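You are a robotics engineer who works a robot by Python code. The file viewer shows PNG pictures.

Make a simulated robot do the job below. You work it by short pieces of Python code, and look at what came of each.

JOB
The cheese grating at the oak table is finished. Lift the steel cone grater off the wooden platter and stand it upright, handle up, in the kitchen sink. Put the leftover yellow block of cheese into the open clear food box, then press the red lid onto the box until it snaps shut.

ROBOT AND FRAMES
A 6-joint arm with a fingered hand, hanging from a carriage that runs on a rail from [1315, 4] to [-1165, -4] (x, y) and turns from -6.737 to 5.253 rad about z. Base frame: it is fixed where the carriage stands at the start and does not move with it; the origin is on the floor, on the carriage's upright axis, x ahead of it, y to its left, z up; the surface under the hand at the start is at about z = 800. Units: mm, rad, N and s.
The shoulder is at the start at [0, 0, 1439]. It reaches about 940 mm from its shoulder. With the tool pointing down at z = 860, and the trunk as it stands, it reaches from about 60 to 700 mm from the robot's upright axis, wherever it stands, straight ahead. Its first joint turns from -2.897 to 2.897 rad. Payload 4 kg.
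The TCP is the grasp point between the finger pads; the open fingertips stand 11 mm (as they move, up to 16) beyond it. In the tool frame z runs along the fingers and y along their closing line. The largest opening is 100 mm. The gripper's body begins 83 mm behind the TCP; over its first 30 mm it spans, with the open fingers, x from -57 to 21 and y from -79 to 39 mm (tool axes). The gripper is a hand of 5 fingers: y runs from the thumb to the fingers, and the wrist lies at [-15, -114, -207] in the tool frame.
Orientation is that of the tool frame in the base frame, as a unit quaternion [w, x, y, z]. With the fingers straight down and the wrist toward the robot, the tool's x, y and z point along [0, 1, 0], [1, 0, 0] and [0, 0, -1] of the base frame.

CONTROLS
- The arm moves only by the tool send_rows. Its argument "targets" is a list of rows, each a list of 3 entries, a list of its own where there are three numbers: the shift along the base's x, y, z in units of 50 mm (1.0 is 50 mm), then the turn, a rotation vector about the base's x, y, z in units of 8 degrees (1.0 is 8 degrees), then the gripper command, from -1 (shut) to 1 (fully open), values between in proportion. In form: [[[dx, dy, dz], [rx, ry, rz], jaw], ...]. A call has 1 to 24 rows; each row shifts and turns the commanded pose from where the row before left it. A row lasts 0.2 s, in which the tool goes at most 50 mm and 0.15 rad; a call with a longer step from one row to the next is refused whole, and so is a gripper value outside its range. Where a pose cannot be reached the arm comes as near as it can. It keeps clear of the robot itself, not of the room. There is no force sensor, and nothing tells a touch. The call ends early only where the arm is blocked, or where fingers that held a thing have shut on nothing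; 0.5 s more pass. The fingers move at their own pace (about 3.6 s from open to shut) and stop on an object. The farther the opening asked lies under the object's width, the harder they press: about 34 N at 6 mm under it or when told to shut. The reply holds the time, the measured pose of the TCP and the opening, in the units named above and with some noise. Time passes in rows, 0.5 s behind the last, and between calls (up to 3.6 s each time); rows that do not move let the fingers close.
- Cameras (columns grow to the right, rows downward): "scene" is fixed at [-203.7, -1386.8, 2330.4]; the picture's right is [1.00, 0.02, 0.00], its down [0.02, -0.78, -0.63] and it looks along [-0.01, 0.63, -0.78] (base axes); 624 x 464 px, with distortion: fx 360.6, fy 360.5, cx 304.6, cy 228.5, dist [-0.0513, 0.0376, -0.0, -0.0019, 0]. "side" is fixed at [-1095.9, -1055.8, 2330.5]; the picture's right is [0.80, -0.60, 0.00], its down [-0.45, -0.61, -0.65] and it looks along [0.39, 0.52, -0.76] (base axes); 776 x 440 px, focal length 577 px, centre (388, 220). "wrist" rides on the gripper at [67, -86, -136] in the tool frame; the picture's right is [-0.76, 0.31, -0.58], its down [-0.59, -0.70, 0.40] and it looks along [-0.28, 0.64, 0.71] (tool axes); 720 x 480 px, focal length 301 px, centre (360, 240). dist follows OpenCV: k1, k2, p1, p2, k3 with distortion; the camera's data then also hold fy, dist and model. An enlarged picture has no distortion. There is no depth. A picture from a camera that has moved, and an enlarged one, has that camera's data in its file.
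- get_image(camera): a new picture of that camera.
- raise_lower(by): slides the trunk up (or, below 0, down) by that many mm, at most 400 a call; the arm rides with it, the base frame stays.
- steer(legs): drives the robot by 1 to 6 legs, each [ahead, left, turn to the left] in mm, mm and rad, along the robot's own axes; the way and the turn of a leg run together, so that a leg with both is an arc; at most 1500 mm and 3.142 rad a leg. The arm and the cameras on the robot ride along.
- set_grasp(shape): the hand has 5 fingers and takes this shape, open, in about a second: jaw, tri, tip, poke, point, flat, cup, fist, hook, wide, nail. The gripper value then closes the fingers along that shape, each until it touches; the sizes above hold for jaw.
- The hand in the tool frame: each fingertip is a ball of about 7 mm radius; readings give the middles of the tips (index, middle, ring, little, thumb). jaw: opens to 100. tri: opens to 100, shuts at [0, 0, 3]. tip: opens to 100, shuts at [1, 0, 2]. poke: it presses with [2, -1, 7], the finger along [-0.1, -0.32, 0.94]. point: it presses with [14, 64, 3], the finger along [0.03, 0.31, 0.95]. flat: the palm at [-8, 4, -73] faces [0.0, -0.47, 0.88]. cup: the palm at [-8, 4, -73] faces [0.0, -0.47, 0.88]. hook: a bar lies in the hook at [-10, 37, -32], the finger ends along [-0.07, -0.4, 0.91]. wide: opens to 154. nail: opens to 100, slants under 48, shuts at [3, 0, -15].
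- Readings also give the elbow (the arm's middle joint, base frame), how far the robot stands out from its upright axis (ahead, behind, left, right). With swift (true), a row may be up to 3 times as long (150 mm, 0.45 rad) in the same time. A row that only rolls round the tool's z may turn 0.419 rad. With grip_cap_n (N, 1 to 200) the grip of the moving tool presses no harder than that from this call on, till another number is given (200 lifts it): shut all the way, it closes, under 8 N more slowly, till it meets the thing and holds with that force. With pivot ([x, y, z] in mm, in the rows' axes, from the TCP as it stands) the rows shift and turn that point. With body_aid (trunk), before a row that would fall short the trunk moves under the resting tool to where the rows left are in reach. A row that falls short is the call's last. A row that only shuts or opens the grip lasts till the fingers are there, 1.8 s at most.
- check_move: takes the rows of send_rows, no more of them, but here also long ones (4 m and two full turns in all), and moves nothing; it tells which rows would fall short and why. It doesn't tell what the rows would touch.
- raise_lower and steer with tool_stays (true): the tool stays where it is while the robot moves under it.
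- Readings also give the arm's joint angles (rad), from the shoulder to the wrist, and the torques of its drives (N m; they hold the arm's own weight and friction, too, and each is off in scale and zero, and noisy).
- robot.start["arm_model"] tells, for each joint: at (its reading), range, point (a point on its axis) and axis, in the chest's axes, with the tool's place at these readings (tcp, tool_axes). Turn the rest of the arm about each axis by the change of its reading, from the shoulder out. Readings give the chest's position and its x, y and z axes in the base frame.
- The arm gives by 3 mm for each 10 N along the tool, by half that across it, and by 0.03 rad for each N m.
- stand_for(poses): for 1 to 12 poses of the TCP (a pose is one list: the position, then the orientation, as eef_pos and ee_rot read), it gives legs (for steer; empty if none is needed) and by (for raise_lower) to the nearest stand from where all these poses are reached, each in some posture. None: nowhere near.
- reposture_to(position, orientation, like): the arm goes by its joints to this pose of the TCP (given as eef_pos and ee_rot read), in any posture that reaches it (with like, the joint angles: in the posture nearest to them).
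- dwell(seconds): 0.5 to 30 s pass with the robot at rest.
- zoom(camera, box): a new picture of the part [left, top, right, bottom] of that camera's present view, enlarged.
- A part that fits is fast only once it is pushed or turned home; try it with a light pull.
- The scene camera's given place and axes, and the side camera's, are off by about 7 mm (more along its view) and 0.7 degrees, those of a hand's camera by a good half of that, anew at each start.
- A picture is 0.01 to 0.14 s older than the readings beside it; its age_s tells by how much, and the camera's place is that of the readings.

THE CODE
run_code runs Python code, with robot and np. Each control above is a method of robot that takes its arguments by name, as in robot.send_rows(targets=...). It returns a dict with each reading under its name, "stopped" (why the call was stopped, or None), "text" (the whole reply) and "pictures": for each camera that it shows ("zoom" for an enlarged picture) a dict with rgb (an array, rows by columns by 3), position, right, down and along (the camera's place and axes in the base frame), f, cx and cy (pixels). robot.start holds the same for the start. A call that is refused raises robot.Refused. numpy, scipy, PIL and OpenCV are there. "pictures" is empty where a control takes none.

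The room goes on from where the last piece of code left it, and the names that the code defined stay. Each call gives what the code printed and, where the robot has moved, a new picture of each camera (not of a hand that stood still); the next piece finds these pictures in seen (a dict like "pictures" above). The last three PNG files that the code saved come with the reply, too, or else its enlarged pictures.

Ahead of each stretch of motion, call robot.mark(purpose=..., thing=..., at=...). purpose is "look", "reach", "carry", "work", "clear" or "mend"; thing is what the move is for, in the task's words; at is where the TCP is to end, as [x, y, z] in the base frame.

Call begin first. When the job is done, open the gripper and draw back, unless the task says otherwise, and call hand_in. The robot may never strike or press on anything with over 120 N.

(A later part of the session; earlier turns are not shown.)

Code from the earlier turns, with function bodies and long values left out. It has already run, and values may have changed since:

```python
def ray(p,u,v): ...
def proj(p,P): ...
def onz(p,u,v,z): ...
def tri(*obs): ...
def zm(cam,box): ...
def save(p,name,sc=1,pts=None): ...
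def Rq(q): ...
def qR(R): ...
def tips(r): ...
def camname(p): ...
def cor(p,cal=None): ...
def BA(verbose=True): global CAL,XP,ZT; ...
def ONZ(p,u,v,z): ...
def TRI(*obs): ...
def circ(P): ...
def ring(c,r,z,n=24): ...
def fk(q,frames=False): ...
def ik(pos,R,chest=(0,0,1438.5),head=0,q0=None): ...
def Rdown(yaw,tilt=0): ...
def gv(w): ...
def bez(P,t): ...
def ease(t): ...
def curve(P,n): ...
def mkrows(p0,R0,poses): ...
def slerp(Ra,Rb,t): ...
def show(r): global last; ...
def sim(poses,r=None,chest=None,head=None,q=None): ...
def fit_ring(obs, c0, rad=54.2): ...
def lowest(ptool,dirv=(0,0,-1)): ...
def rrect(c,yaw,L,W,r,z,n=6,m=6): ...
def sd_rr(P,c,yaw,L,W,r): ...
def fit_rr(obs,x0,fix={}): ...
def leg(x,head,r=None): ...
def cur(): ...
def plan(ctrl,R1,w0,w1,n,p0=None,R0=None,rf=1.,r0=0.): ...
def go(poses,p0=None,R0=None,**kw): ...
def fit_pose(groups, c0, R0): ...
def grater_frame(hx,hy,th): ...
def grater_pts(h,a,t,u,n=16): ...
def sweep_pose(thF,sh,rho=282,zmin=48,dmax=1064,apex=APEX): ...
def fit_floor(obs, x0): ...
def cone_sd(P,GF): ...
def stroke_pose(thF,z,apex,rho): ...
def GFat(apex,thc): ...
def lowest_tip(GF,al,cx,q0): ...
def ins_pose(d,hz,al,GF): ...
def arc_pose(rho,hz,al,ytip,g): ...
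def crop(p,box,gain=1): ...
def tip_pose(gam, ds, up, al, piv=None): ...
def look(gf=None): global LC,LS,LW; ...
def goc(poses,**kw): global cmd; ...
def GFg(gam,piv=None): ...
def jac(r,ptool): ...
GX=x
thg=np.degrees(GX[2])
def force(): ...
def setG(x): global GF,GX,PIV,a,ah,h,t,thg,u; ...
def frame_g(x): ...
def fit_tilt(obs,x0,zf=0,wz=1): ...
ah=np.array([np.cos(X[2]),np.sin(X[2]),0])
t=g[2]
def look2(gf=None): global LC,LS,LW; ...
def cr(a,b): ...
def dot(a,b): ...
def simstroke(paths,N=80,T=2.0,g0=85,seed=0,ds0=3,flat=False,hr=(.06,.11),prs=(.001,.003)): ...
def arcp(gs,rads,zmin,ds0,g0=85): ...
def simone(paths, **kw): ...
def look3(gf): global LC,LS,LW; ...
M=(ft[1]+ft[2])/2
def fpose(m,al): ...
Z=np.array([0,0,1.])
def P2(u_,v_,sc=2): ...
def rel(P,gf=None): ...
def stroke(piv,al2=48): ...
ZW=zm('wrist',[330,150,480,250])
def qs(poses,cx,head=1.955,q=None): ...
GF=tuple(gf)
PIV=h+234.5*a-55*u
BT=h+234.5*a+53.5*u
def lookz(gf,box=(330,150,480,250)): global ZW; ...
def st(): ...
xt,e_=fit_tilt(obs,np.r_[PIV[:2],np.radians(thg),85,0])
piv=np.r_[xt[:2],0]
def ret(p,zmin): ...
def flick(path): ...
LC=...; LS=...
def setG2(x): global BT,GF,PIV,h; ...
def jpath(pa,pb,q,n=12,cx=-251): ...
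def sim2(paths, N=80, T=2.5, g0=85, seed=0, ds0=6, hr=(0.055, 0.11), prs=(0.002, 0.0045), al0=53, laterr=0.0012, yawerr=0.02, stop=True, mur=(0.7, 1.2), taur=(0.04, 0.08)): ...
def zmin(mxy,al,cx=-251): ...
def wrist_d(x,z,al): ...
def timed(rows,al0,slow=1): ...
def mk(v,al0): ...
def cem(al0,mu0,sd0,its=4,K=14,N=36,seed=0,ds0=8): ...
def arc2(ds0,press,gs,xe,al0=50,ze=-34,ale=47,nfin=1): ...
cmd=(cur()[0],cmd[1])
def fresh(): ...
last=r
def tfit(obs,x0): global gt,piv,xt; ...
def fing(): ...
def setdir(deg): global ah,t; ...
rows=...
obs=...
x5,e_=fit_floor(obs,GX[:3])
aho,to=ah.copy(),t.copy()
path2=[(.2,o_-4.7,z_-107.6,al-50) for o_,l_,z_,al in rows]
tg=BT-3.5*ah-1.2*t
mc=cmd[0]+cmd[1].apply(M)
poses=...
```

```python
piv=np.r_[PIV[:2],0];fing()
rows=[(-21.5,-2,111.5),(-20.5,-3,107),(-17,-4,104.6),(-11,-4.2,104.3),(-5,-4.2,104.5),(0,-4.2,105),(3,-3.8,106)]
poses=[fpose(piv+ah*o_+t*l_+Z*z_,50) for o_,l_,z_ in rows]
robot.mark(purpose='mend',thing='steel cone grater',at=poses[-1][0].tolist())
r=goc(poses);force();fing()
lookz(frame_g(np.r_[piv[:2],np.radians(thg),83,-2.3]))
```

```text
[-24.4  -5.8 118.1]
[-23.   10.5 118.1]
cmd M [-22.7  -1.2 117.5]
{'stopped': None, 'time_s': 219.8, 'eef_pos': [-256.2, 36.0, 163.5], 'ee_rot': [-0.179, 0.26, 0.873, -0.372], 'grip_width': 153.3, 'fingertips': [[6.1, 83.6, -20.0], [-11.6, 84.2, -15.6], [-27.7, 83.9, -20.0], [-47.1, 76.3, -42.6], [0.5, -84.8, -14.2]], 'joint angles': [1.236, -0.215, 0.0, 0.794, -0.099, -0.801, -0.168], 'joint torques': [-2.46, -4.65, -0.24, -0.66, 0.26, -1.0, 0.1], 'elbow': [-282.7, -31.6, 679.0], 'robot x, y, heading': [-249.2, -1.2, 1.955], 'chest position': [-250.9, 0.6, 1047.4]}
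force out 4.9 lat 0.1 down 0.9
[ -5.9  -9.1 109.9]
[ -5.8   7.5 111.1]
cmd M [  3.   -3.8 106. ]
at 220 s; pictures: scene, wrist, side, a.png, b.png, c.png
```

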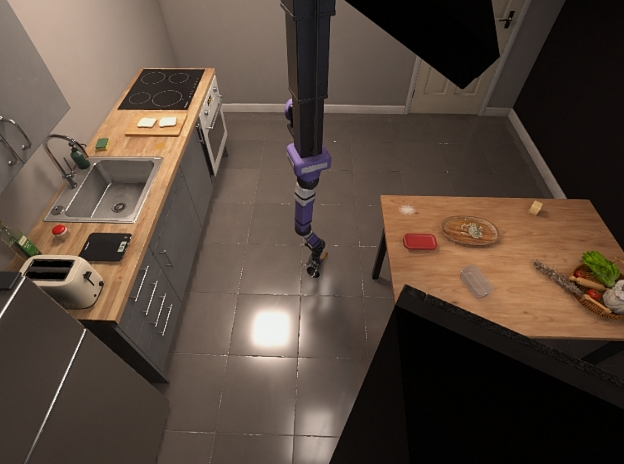

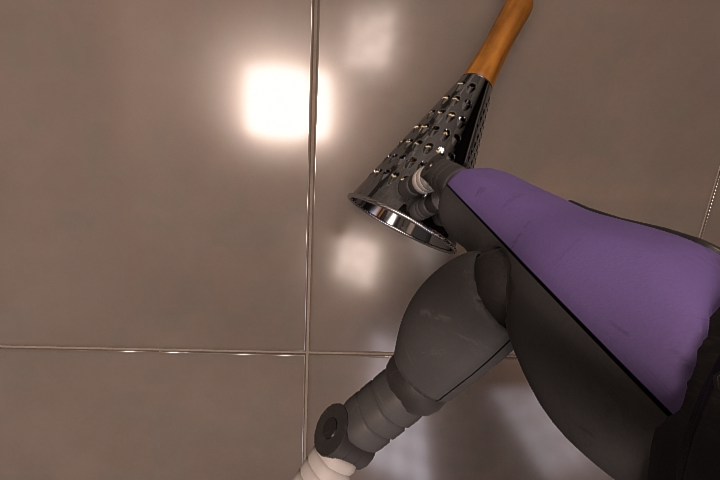

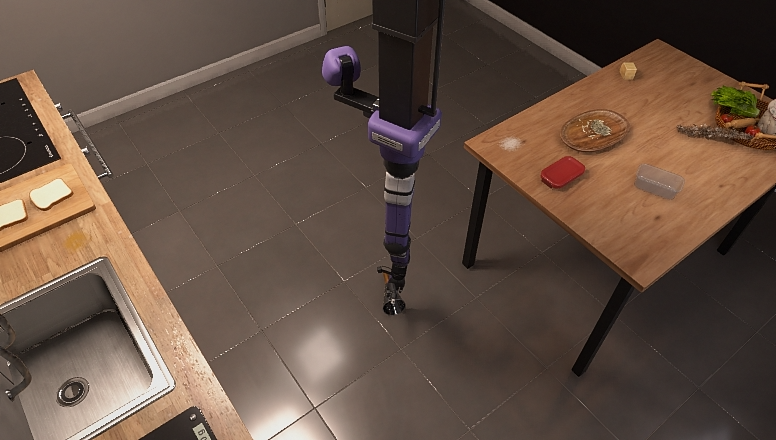

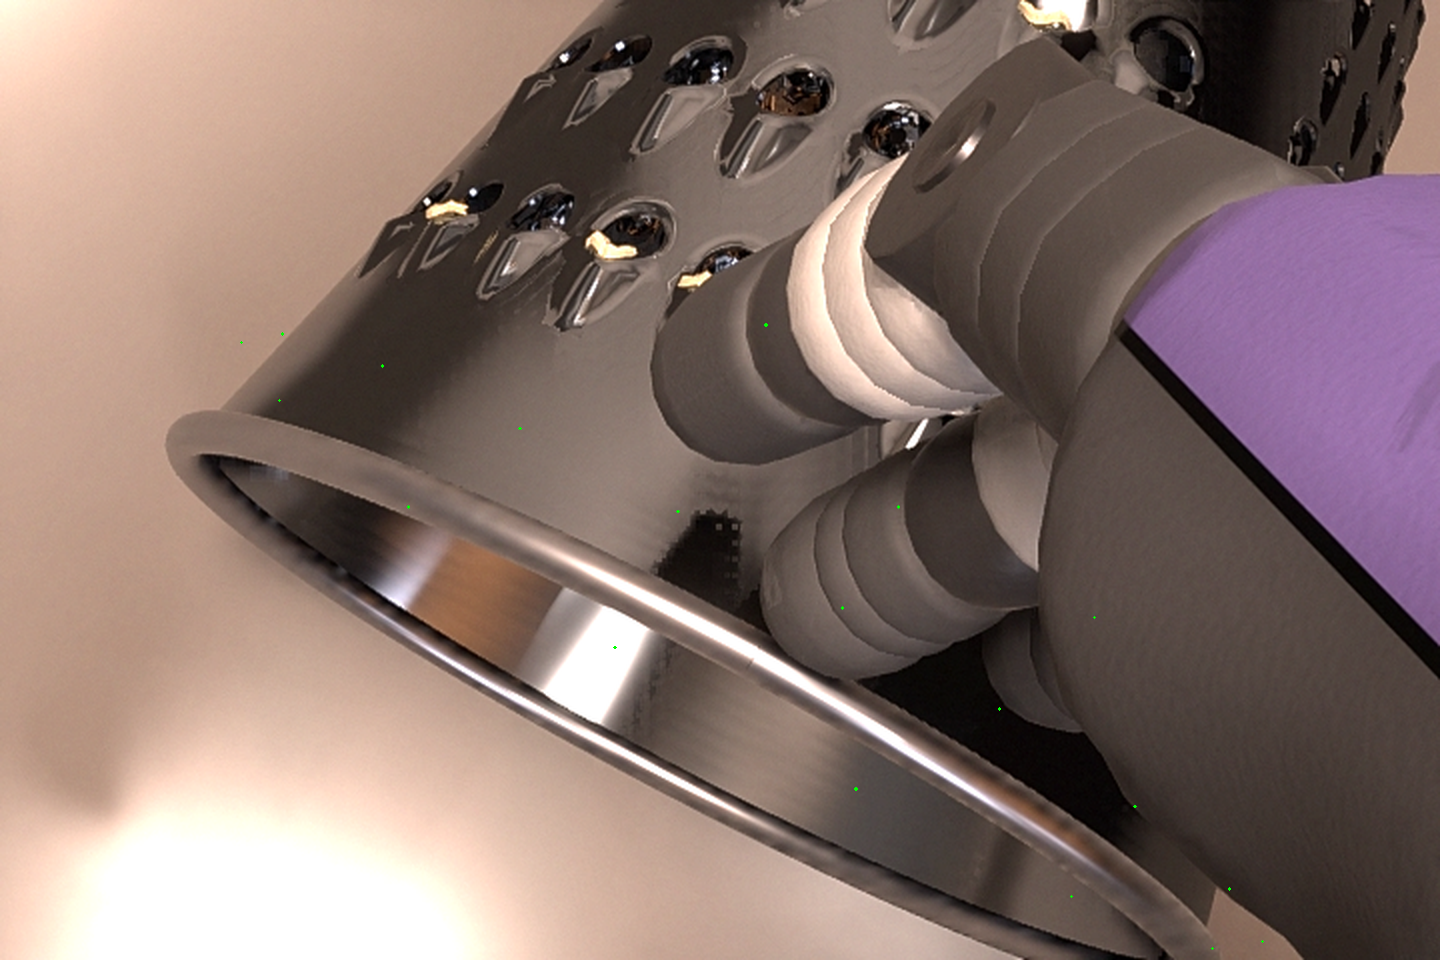

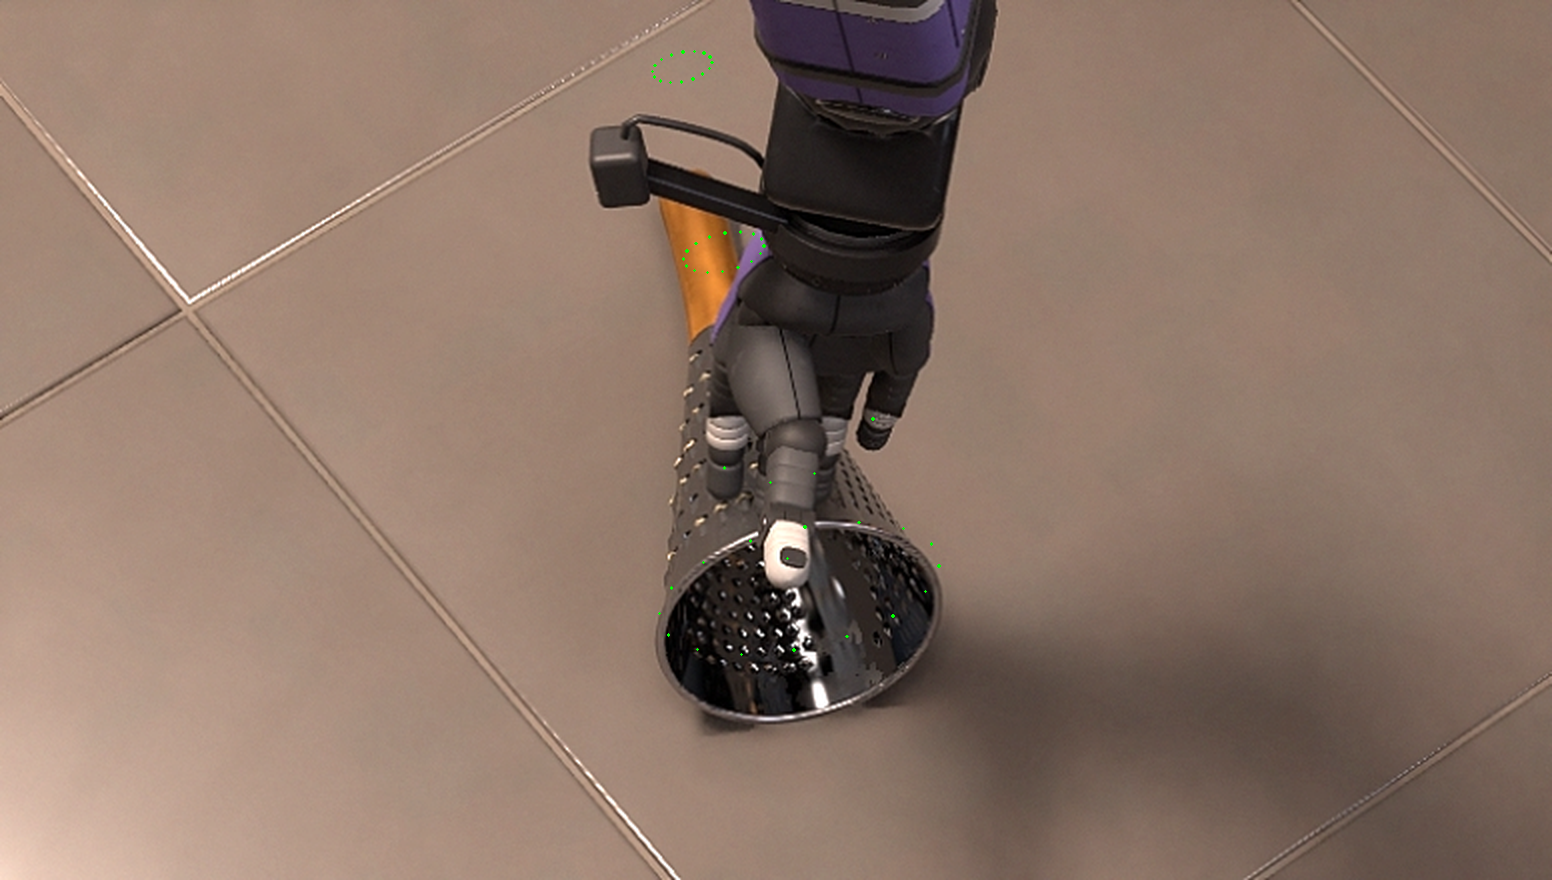

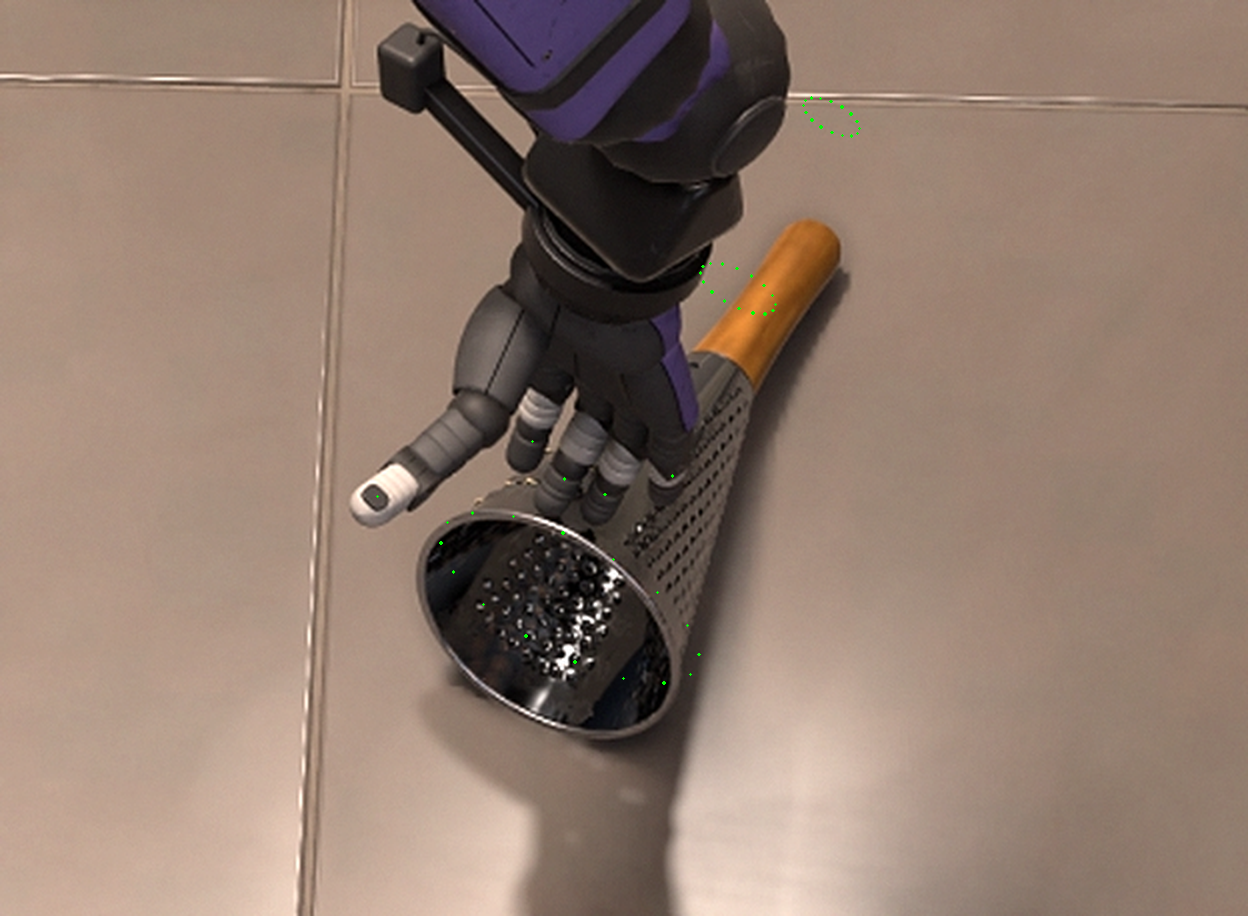

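```python
rows=[(4,-4,103.6),(9,-4.3,103.4),(15,-4.5,103.6)]
poses=[fpose(piv+ah*o_+t*l_+Z*z_,50) for o_,l_,z_ in rows]
robot.mark(purpose='mend',thing='steel cone grater',at=poses[-1][0].tolist())
r=goc(poses);force();fing()
lookz(frame_g(np.r_[piv[:2]+24*ah[:2],np.radians(thg),95,-2.3]))
```

```text
{'stopped': None, 'time_s': 221.3, 'eef_pos': [-261.0, 26.1, 161.7], 'ee_rot': [-0.176, 0.261, 0.874, -0.37], 'grip_width': 153.8, 'fingertips': [[6.1, 83.6, -20.0], [-9.8, 84.9, -17.4], [-27.7, 83.9, -20.0], [-47.1, 76.3, -42.6], [0.5, -84.8, -14.2]], 'joint angles': [1.274, -0.237, 0.0, 0.806, -0.087, -0.784, -0.215], 'joint torques': [-1.66, -6.17, -0.05, -1.77, 0.48, -0.8, 0.12], 'elbow': [-293.0, -34.6, 677.3], 'robot x, y, heading': [-249.2, -1.2, 1.955], 'chest position': [-249.8, 0.1, 1047.9]}
force out 6.3 lat 0.4 down 5.8
[  2.7 -10.3 109.4]
[  4.9   7.7 109.8]
cmd M [ 15.   -4.5 103.6]
at 221 s; pictures: scene, wrist, side, a.png, b.png, c.png
```

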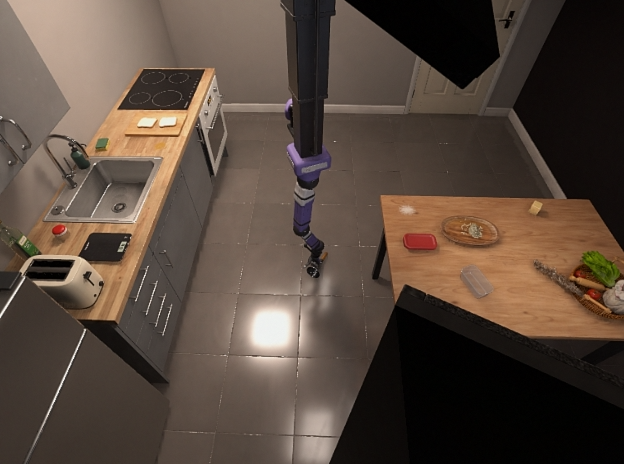

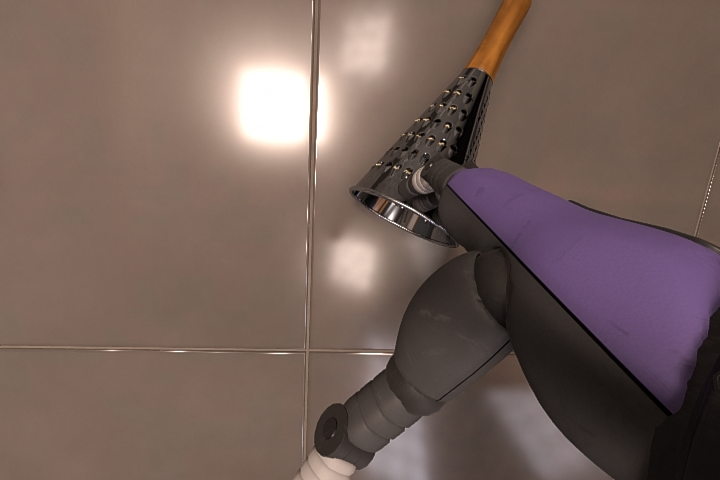

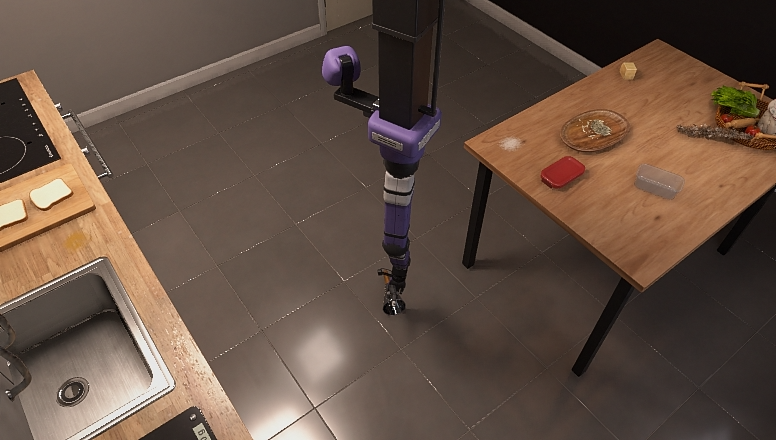

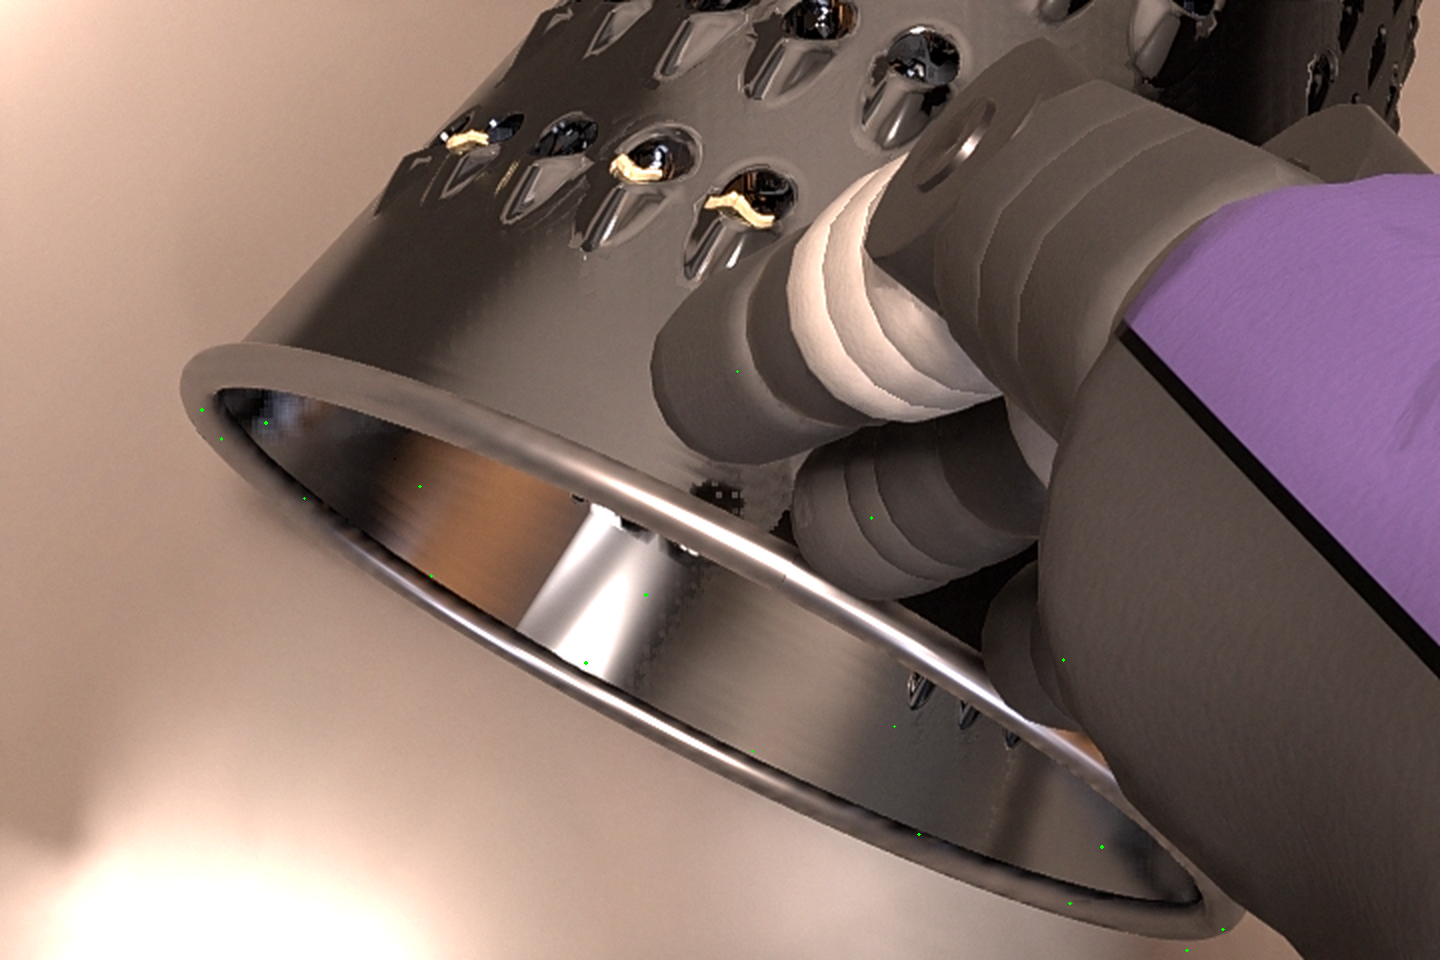

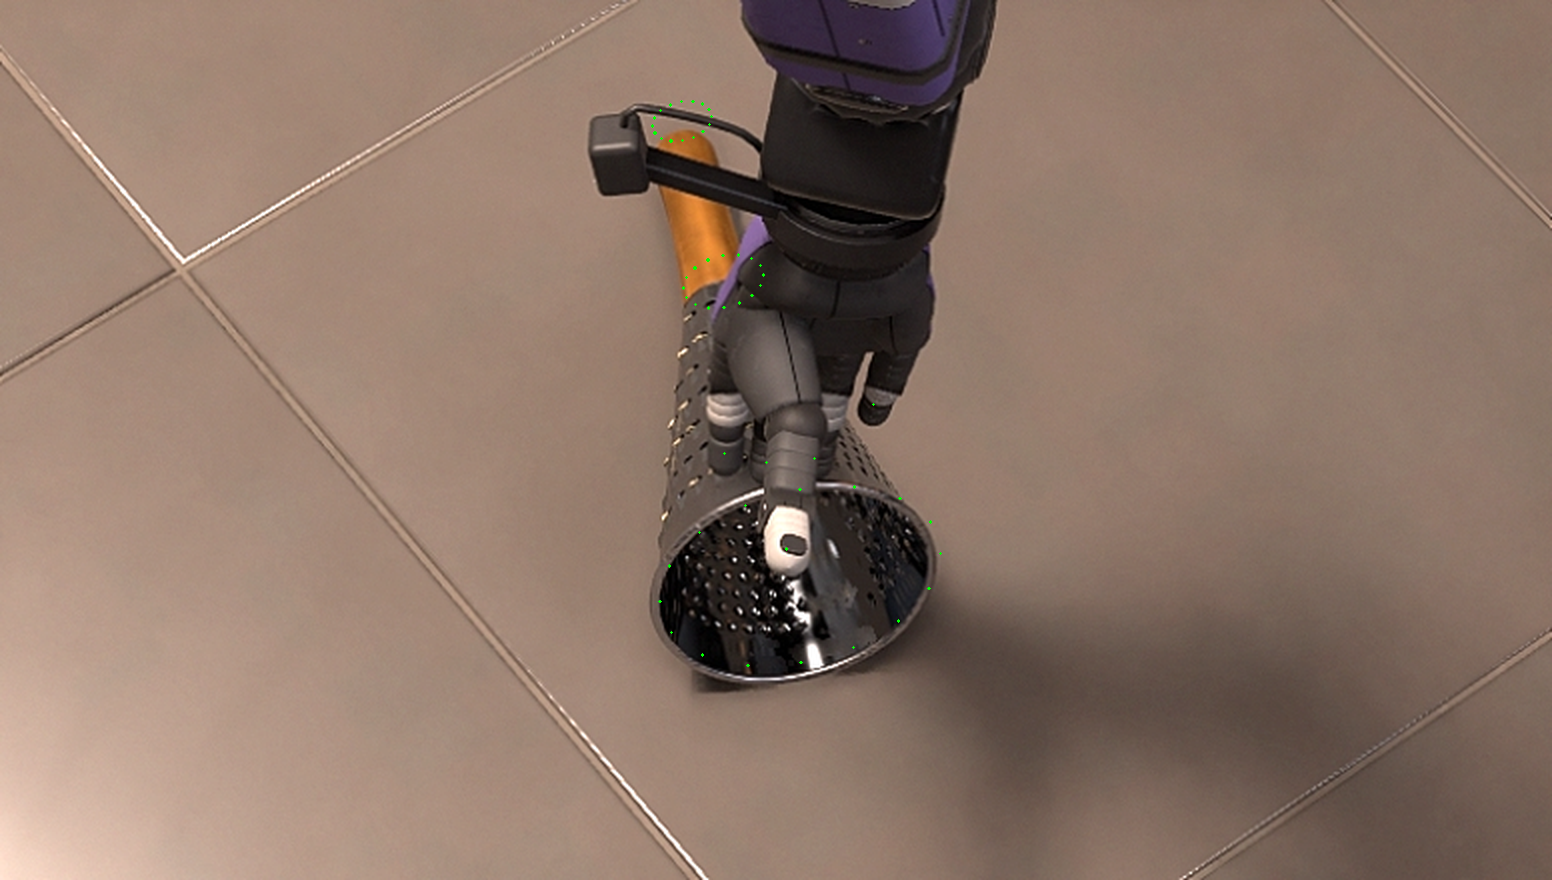

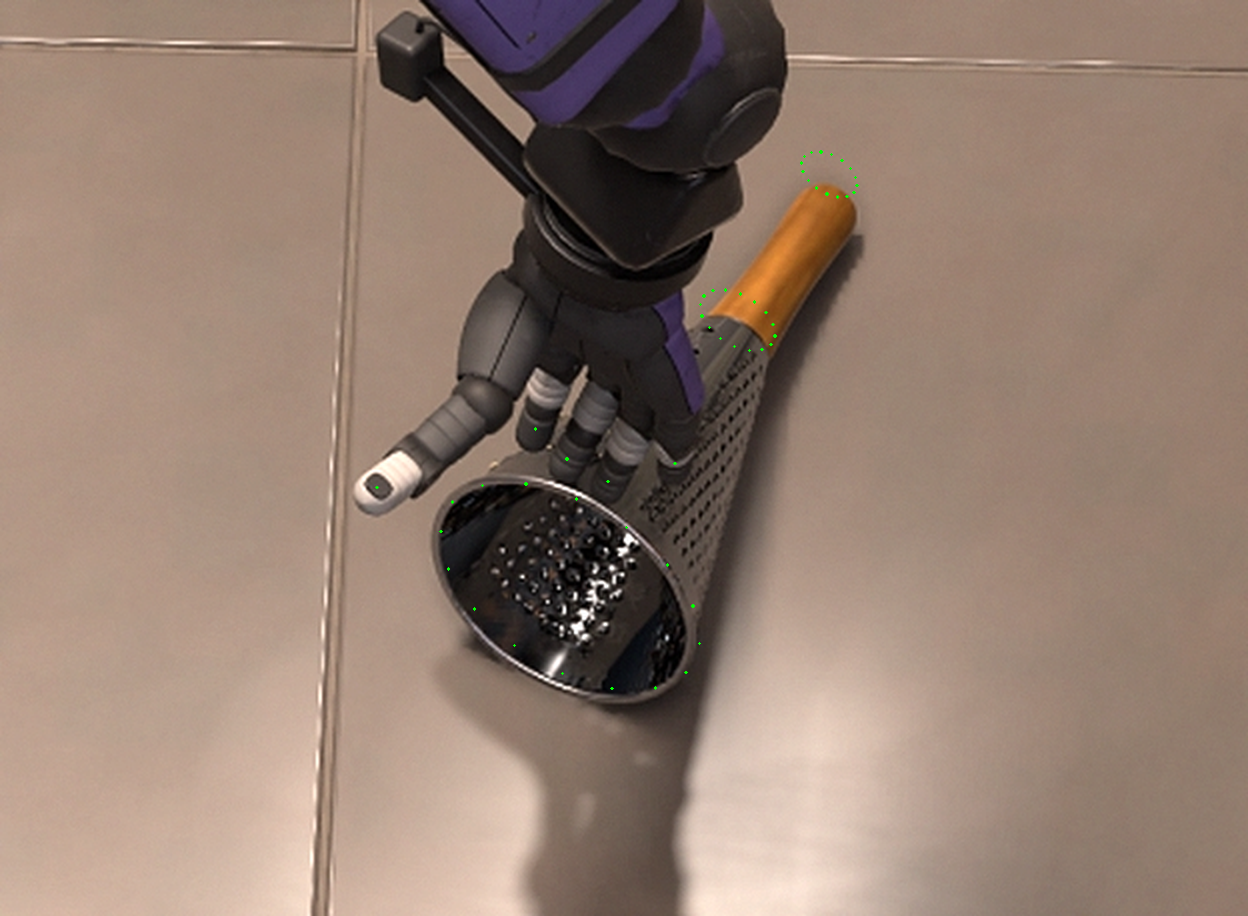

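```python
rows=[(19,-4.5,103.7),(24,-4.5,104.1),(28,-4.3,105.2)]
poses=[fpose(piv+ah*o_+t*l_+Z*z_,50) for o_,l_,z_ in rows]
robot.mark(purpose='mend',thing='steel cone grater',at=poses[-1][0].tolist())
r=goc(poses);force();fing()
lookz(frame_g(np.r_[piv[:2]+25*ah[:2],np.radians(thg),84,-2.3]))
```

```text
{'stopped': None, 'time_s': 222.4, 'eef_pos': [-264.8, 18.8, 162.4], 'ee_rot': [-0.176, 0.26, 0.877, -0.363], 'grip_width': 153.8, 'fingertips': [[6.1, 83.6, -20.0], [-10.1, 88.7, -19.1], [-27.7, 83.9, -20.0], [-47.1, 76.3, -42.6], [0.5, -84.8, -14.2]], 'joint angles': [1.328, -0.272, 0.0, 0.845, -0.075, -0.778, -0.279], 'joint torques': [-2.07, -8.59, -0.21, -3.27, 1.04, -1.47, 0.14], 'elbow': [-302.6, -42.7, 680.7], 'robot x, y, heading': [-249.2, -1.2, 1.955], 'chest position': [-250.1, 1.2, 1047.5]}
force out 9.5 lat 0.3 down 5.1
[  6.4 -10.  109.4]
[ 12.3   7.2 111.4]
cmd M [ 28.   -4.3 105.2]
at 223 s; pictures: scene, wrist, side, a.png, b.png, c.png
```

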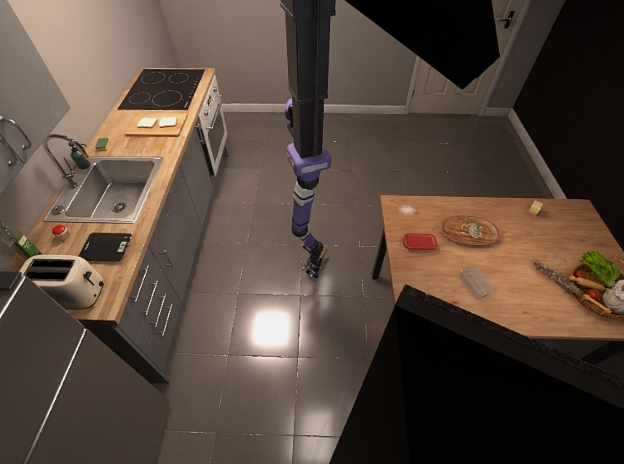

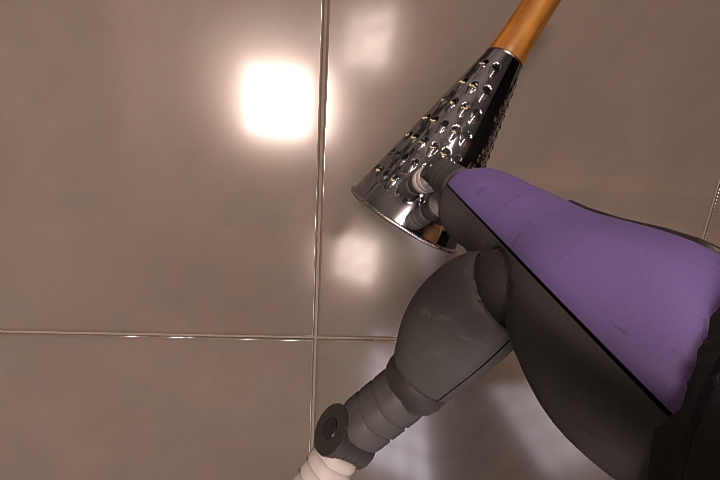

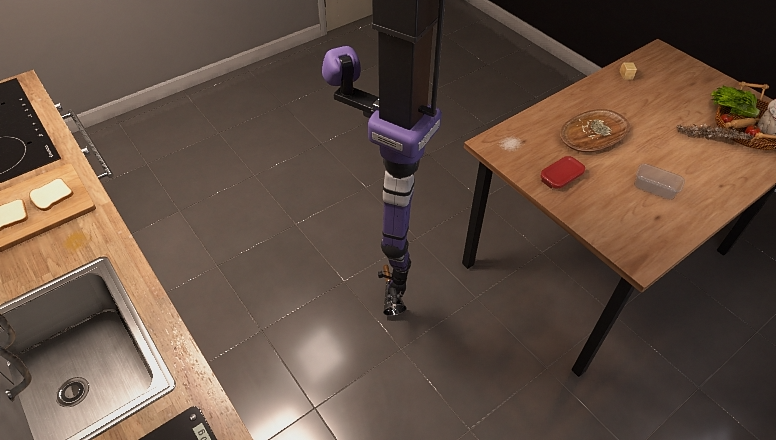

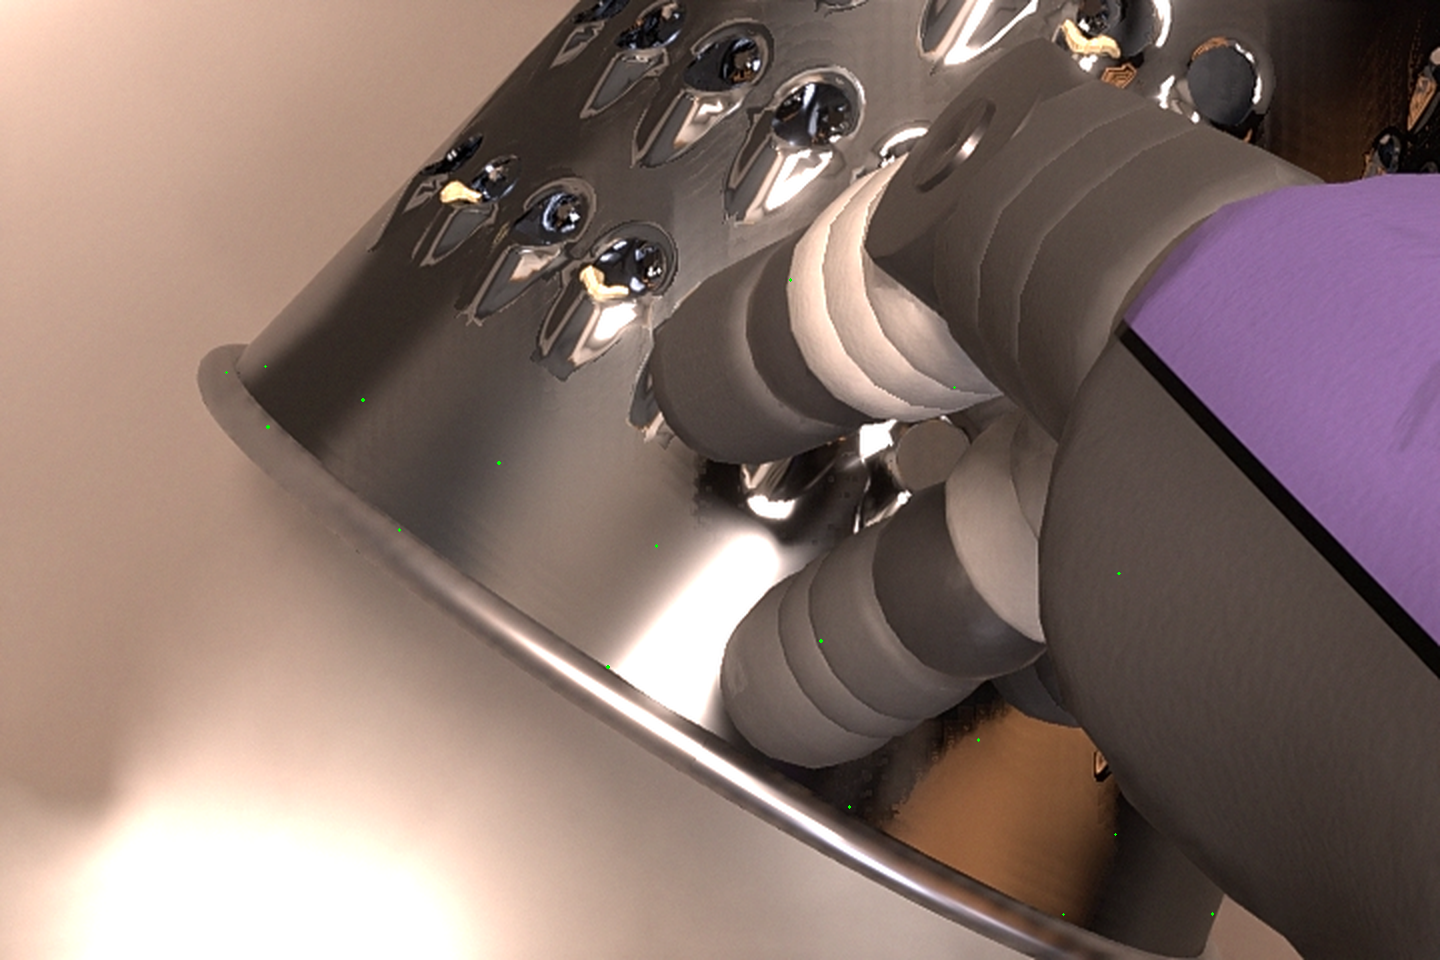

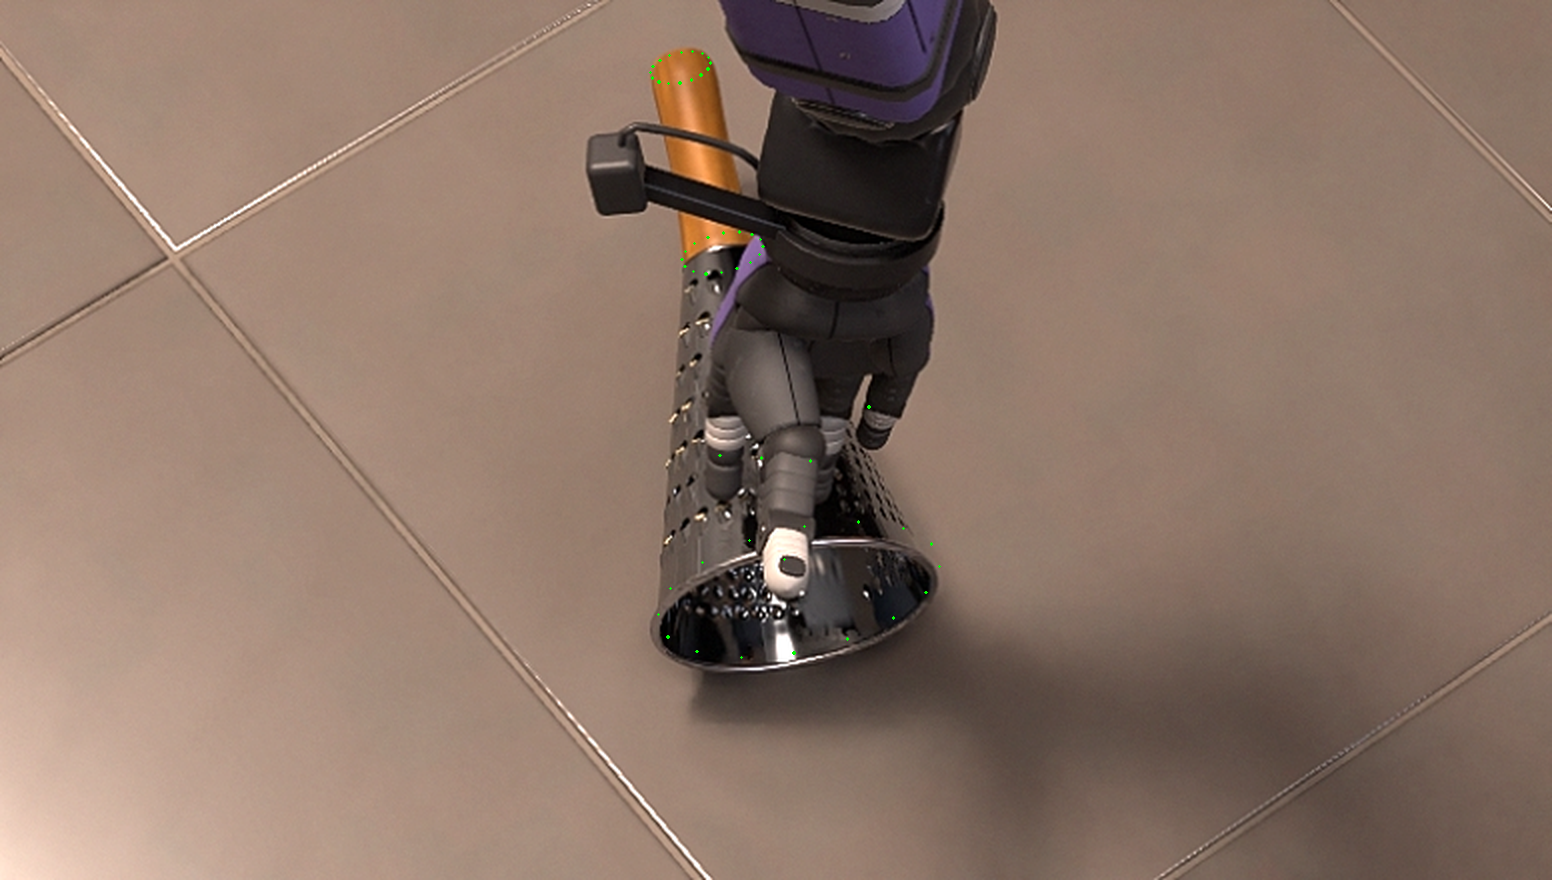

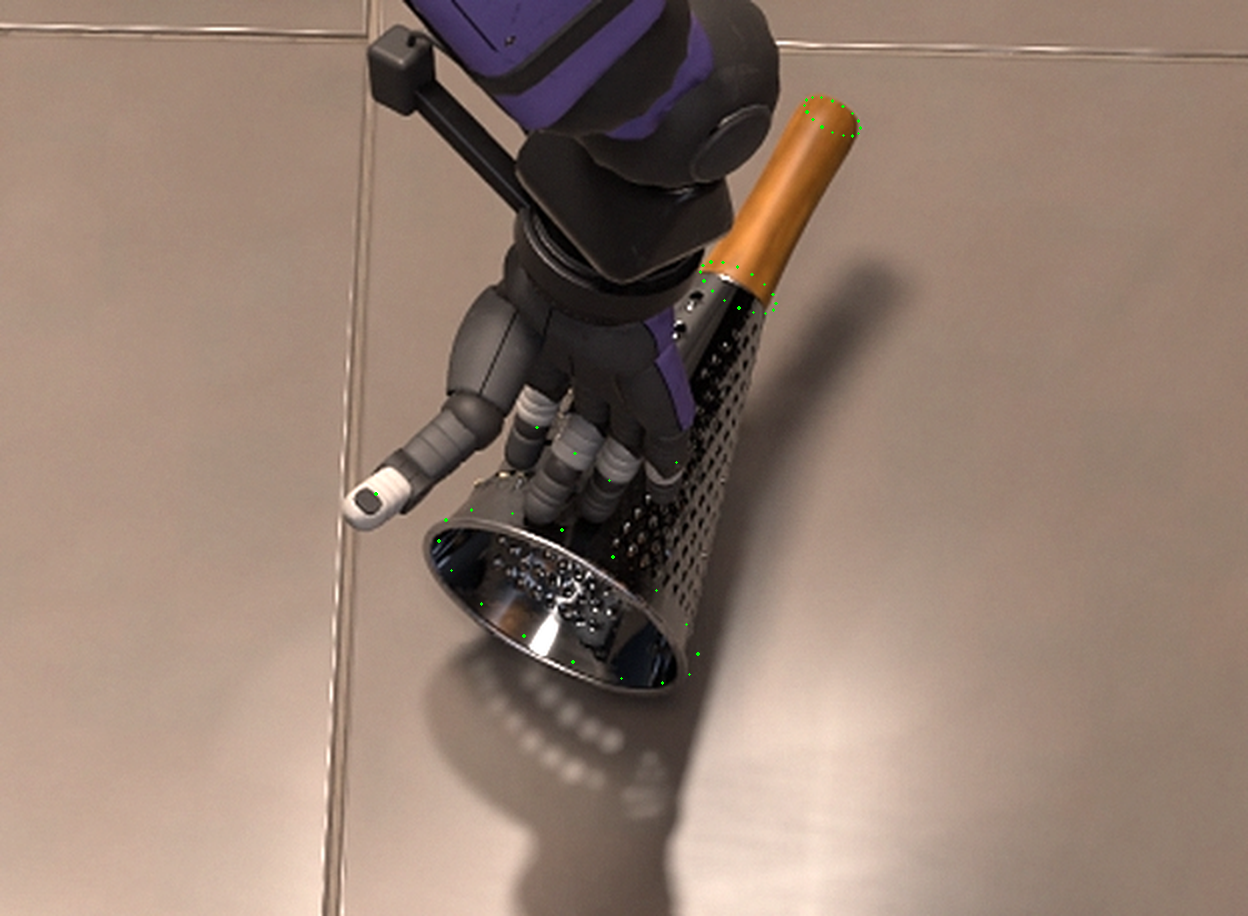

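```python
obs=[(ZW,'rim',*P2(*p)) for p in [(220,378),(340,510),(520,642),(700,750),(900,868),(1050,942)]]
obs+=[(LW,'collar',507,59)]
obs+=[(LS,'rim',*P2(*p)) for p in [(654,628),(760,669),(935,582),(850,540),(700,572),(880,638)]]+[(LS,'end',*P2(682,66))]
obs+=[(LC,'rim',*P2(*p)) for p in [(426,548),(470,522),(681,668),(635,690),(510,645),(610,577)]]+[(LC,'end',*P2(832,117)),(LC,'collar',*P2(735,291))]
tfit(obs,np.r_[piv[:2]+28*ah[:2],np.radians(thg),84,-2.3])
setdir(np.degrees(xt[2]));fing()
rows=[(6,-2,107.3),(16,-2,107),(26,-2,105),(34,-2,102.8),(38,-2,101.5)]
poses=[fpose(piv+ah*o_+t*l_+Z*z_,50) for o_,l_,z_ in rows]
if abs(xt[3]-84)<4 and np.linalg.norm(poses[0][0]-cmd[0])<12:
    robot.mark(purpose='mend',thing='steel cone grater',at=poses[-1][0].tolist())
    r=goc(poses);force();fing()
    lookz(frame_g(np.r_[xt[:3],62,xt[4]]))
```

```text
[-218.621   56.063   -2.028   82.472   -2.471] -116.21120098445878 2.8
[[ 33.7 -24.4  59.2]
 [ 33.   -8.6  53. ]
 [ 27.6   8.7  55.7]
 [ 37.5  32.1  73. ]]
[-18.8  -8.3 109.4]
[-12.9   8.9 111.4]
cmd M [  2.8  -2.6 105.2]
[-18.7  -8.6 109.4]
[-13.1   8.7 111.4]
cmd M [  2.8  -2.6 105.2]
{'stopped': None, 'time_s': 224.6, 'eef_pos': [-287.0, -21.4, 159.5], 'ee_rot': [-0.18, 0.264, 0.869, -0.379], 'grip_width': 151.3, 'fingertips': [[6.1, 83.6, -20.0], [-14.6, 78.8, -10.7], [-28.3, 81.0, -17.2], [-47.1, 76.3, -42.6], [0.5, -84.8, -14.2]], 'joint angles': [1.518, -0.307, 0.0, 0.817, 0.005, -0.752, -0.51], 'joint torques': [-2.44, -3.22, -0.31, 0.88, -0.5, 0.15, -0.05], 'elbow': [-322.2, -34.6, 683.8], 'robot x, y, heading': [-249.2, -1.2, 1.955], 'chest position': [-250.0, -0.9, 1047.5]}
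force out 2.2 lat -1.6 down -3.2
[ 42.8  -7.8 105.5]
[ 39.1   7.  106.5]
cmd M [ 38.   -2.  101.5]
at 225 s; pictures: scene, wrist, side, a.png, b.png, c.png
```

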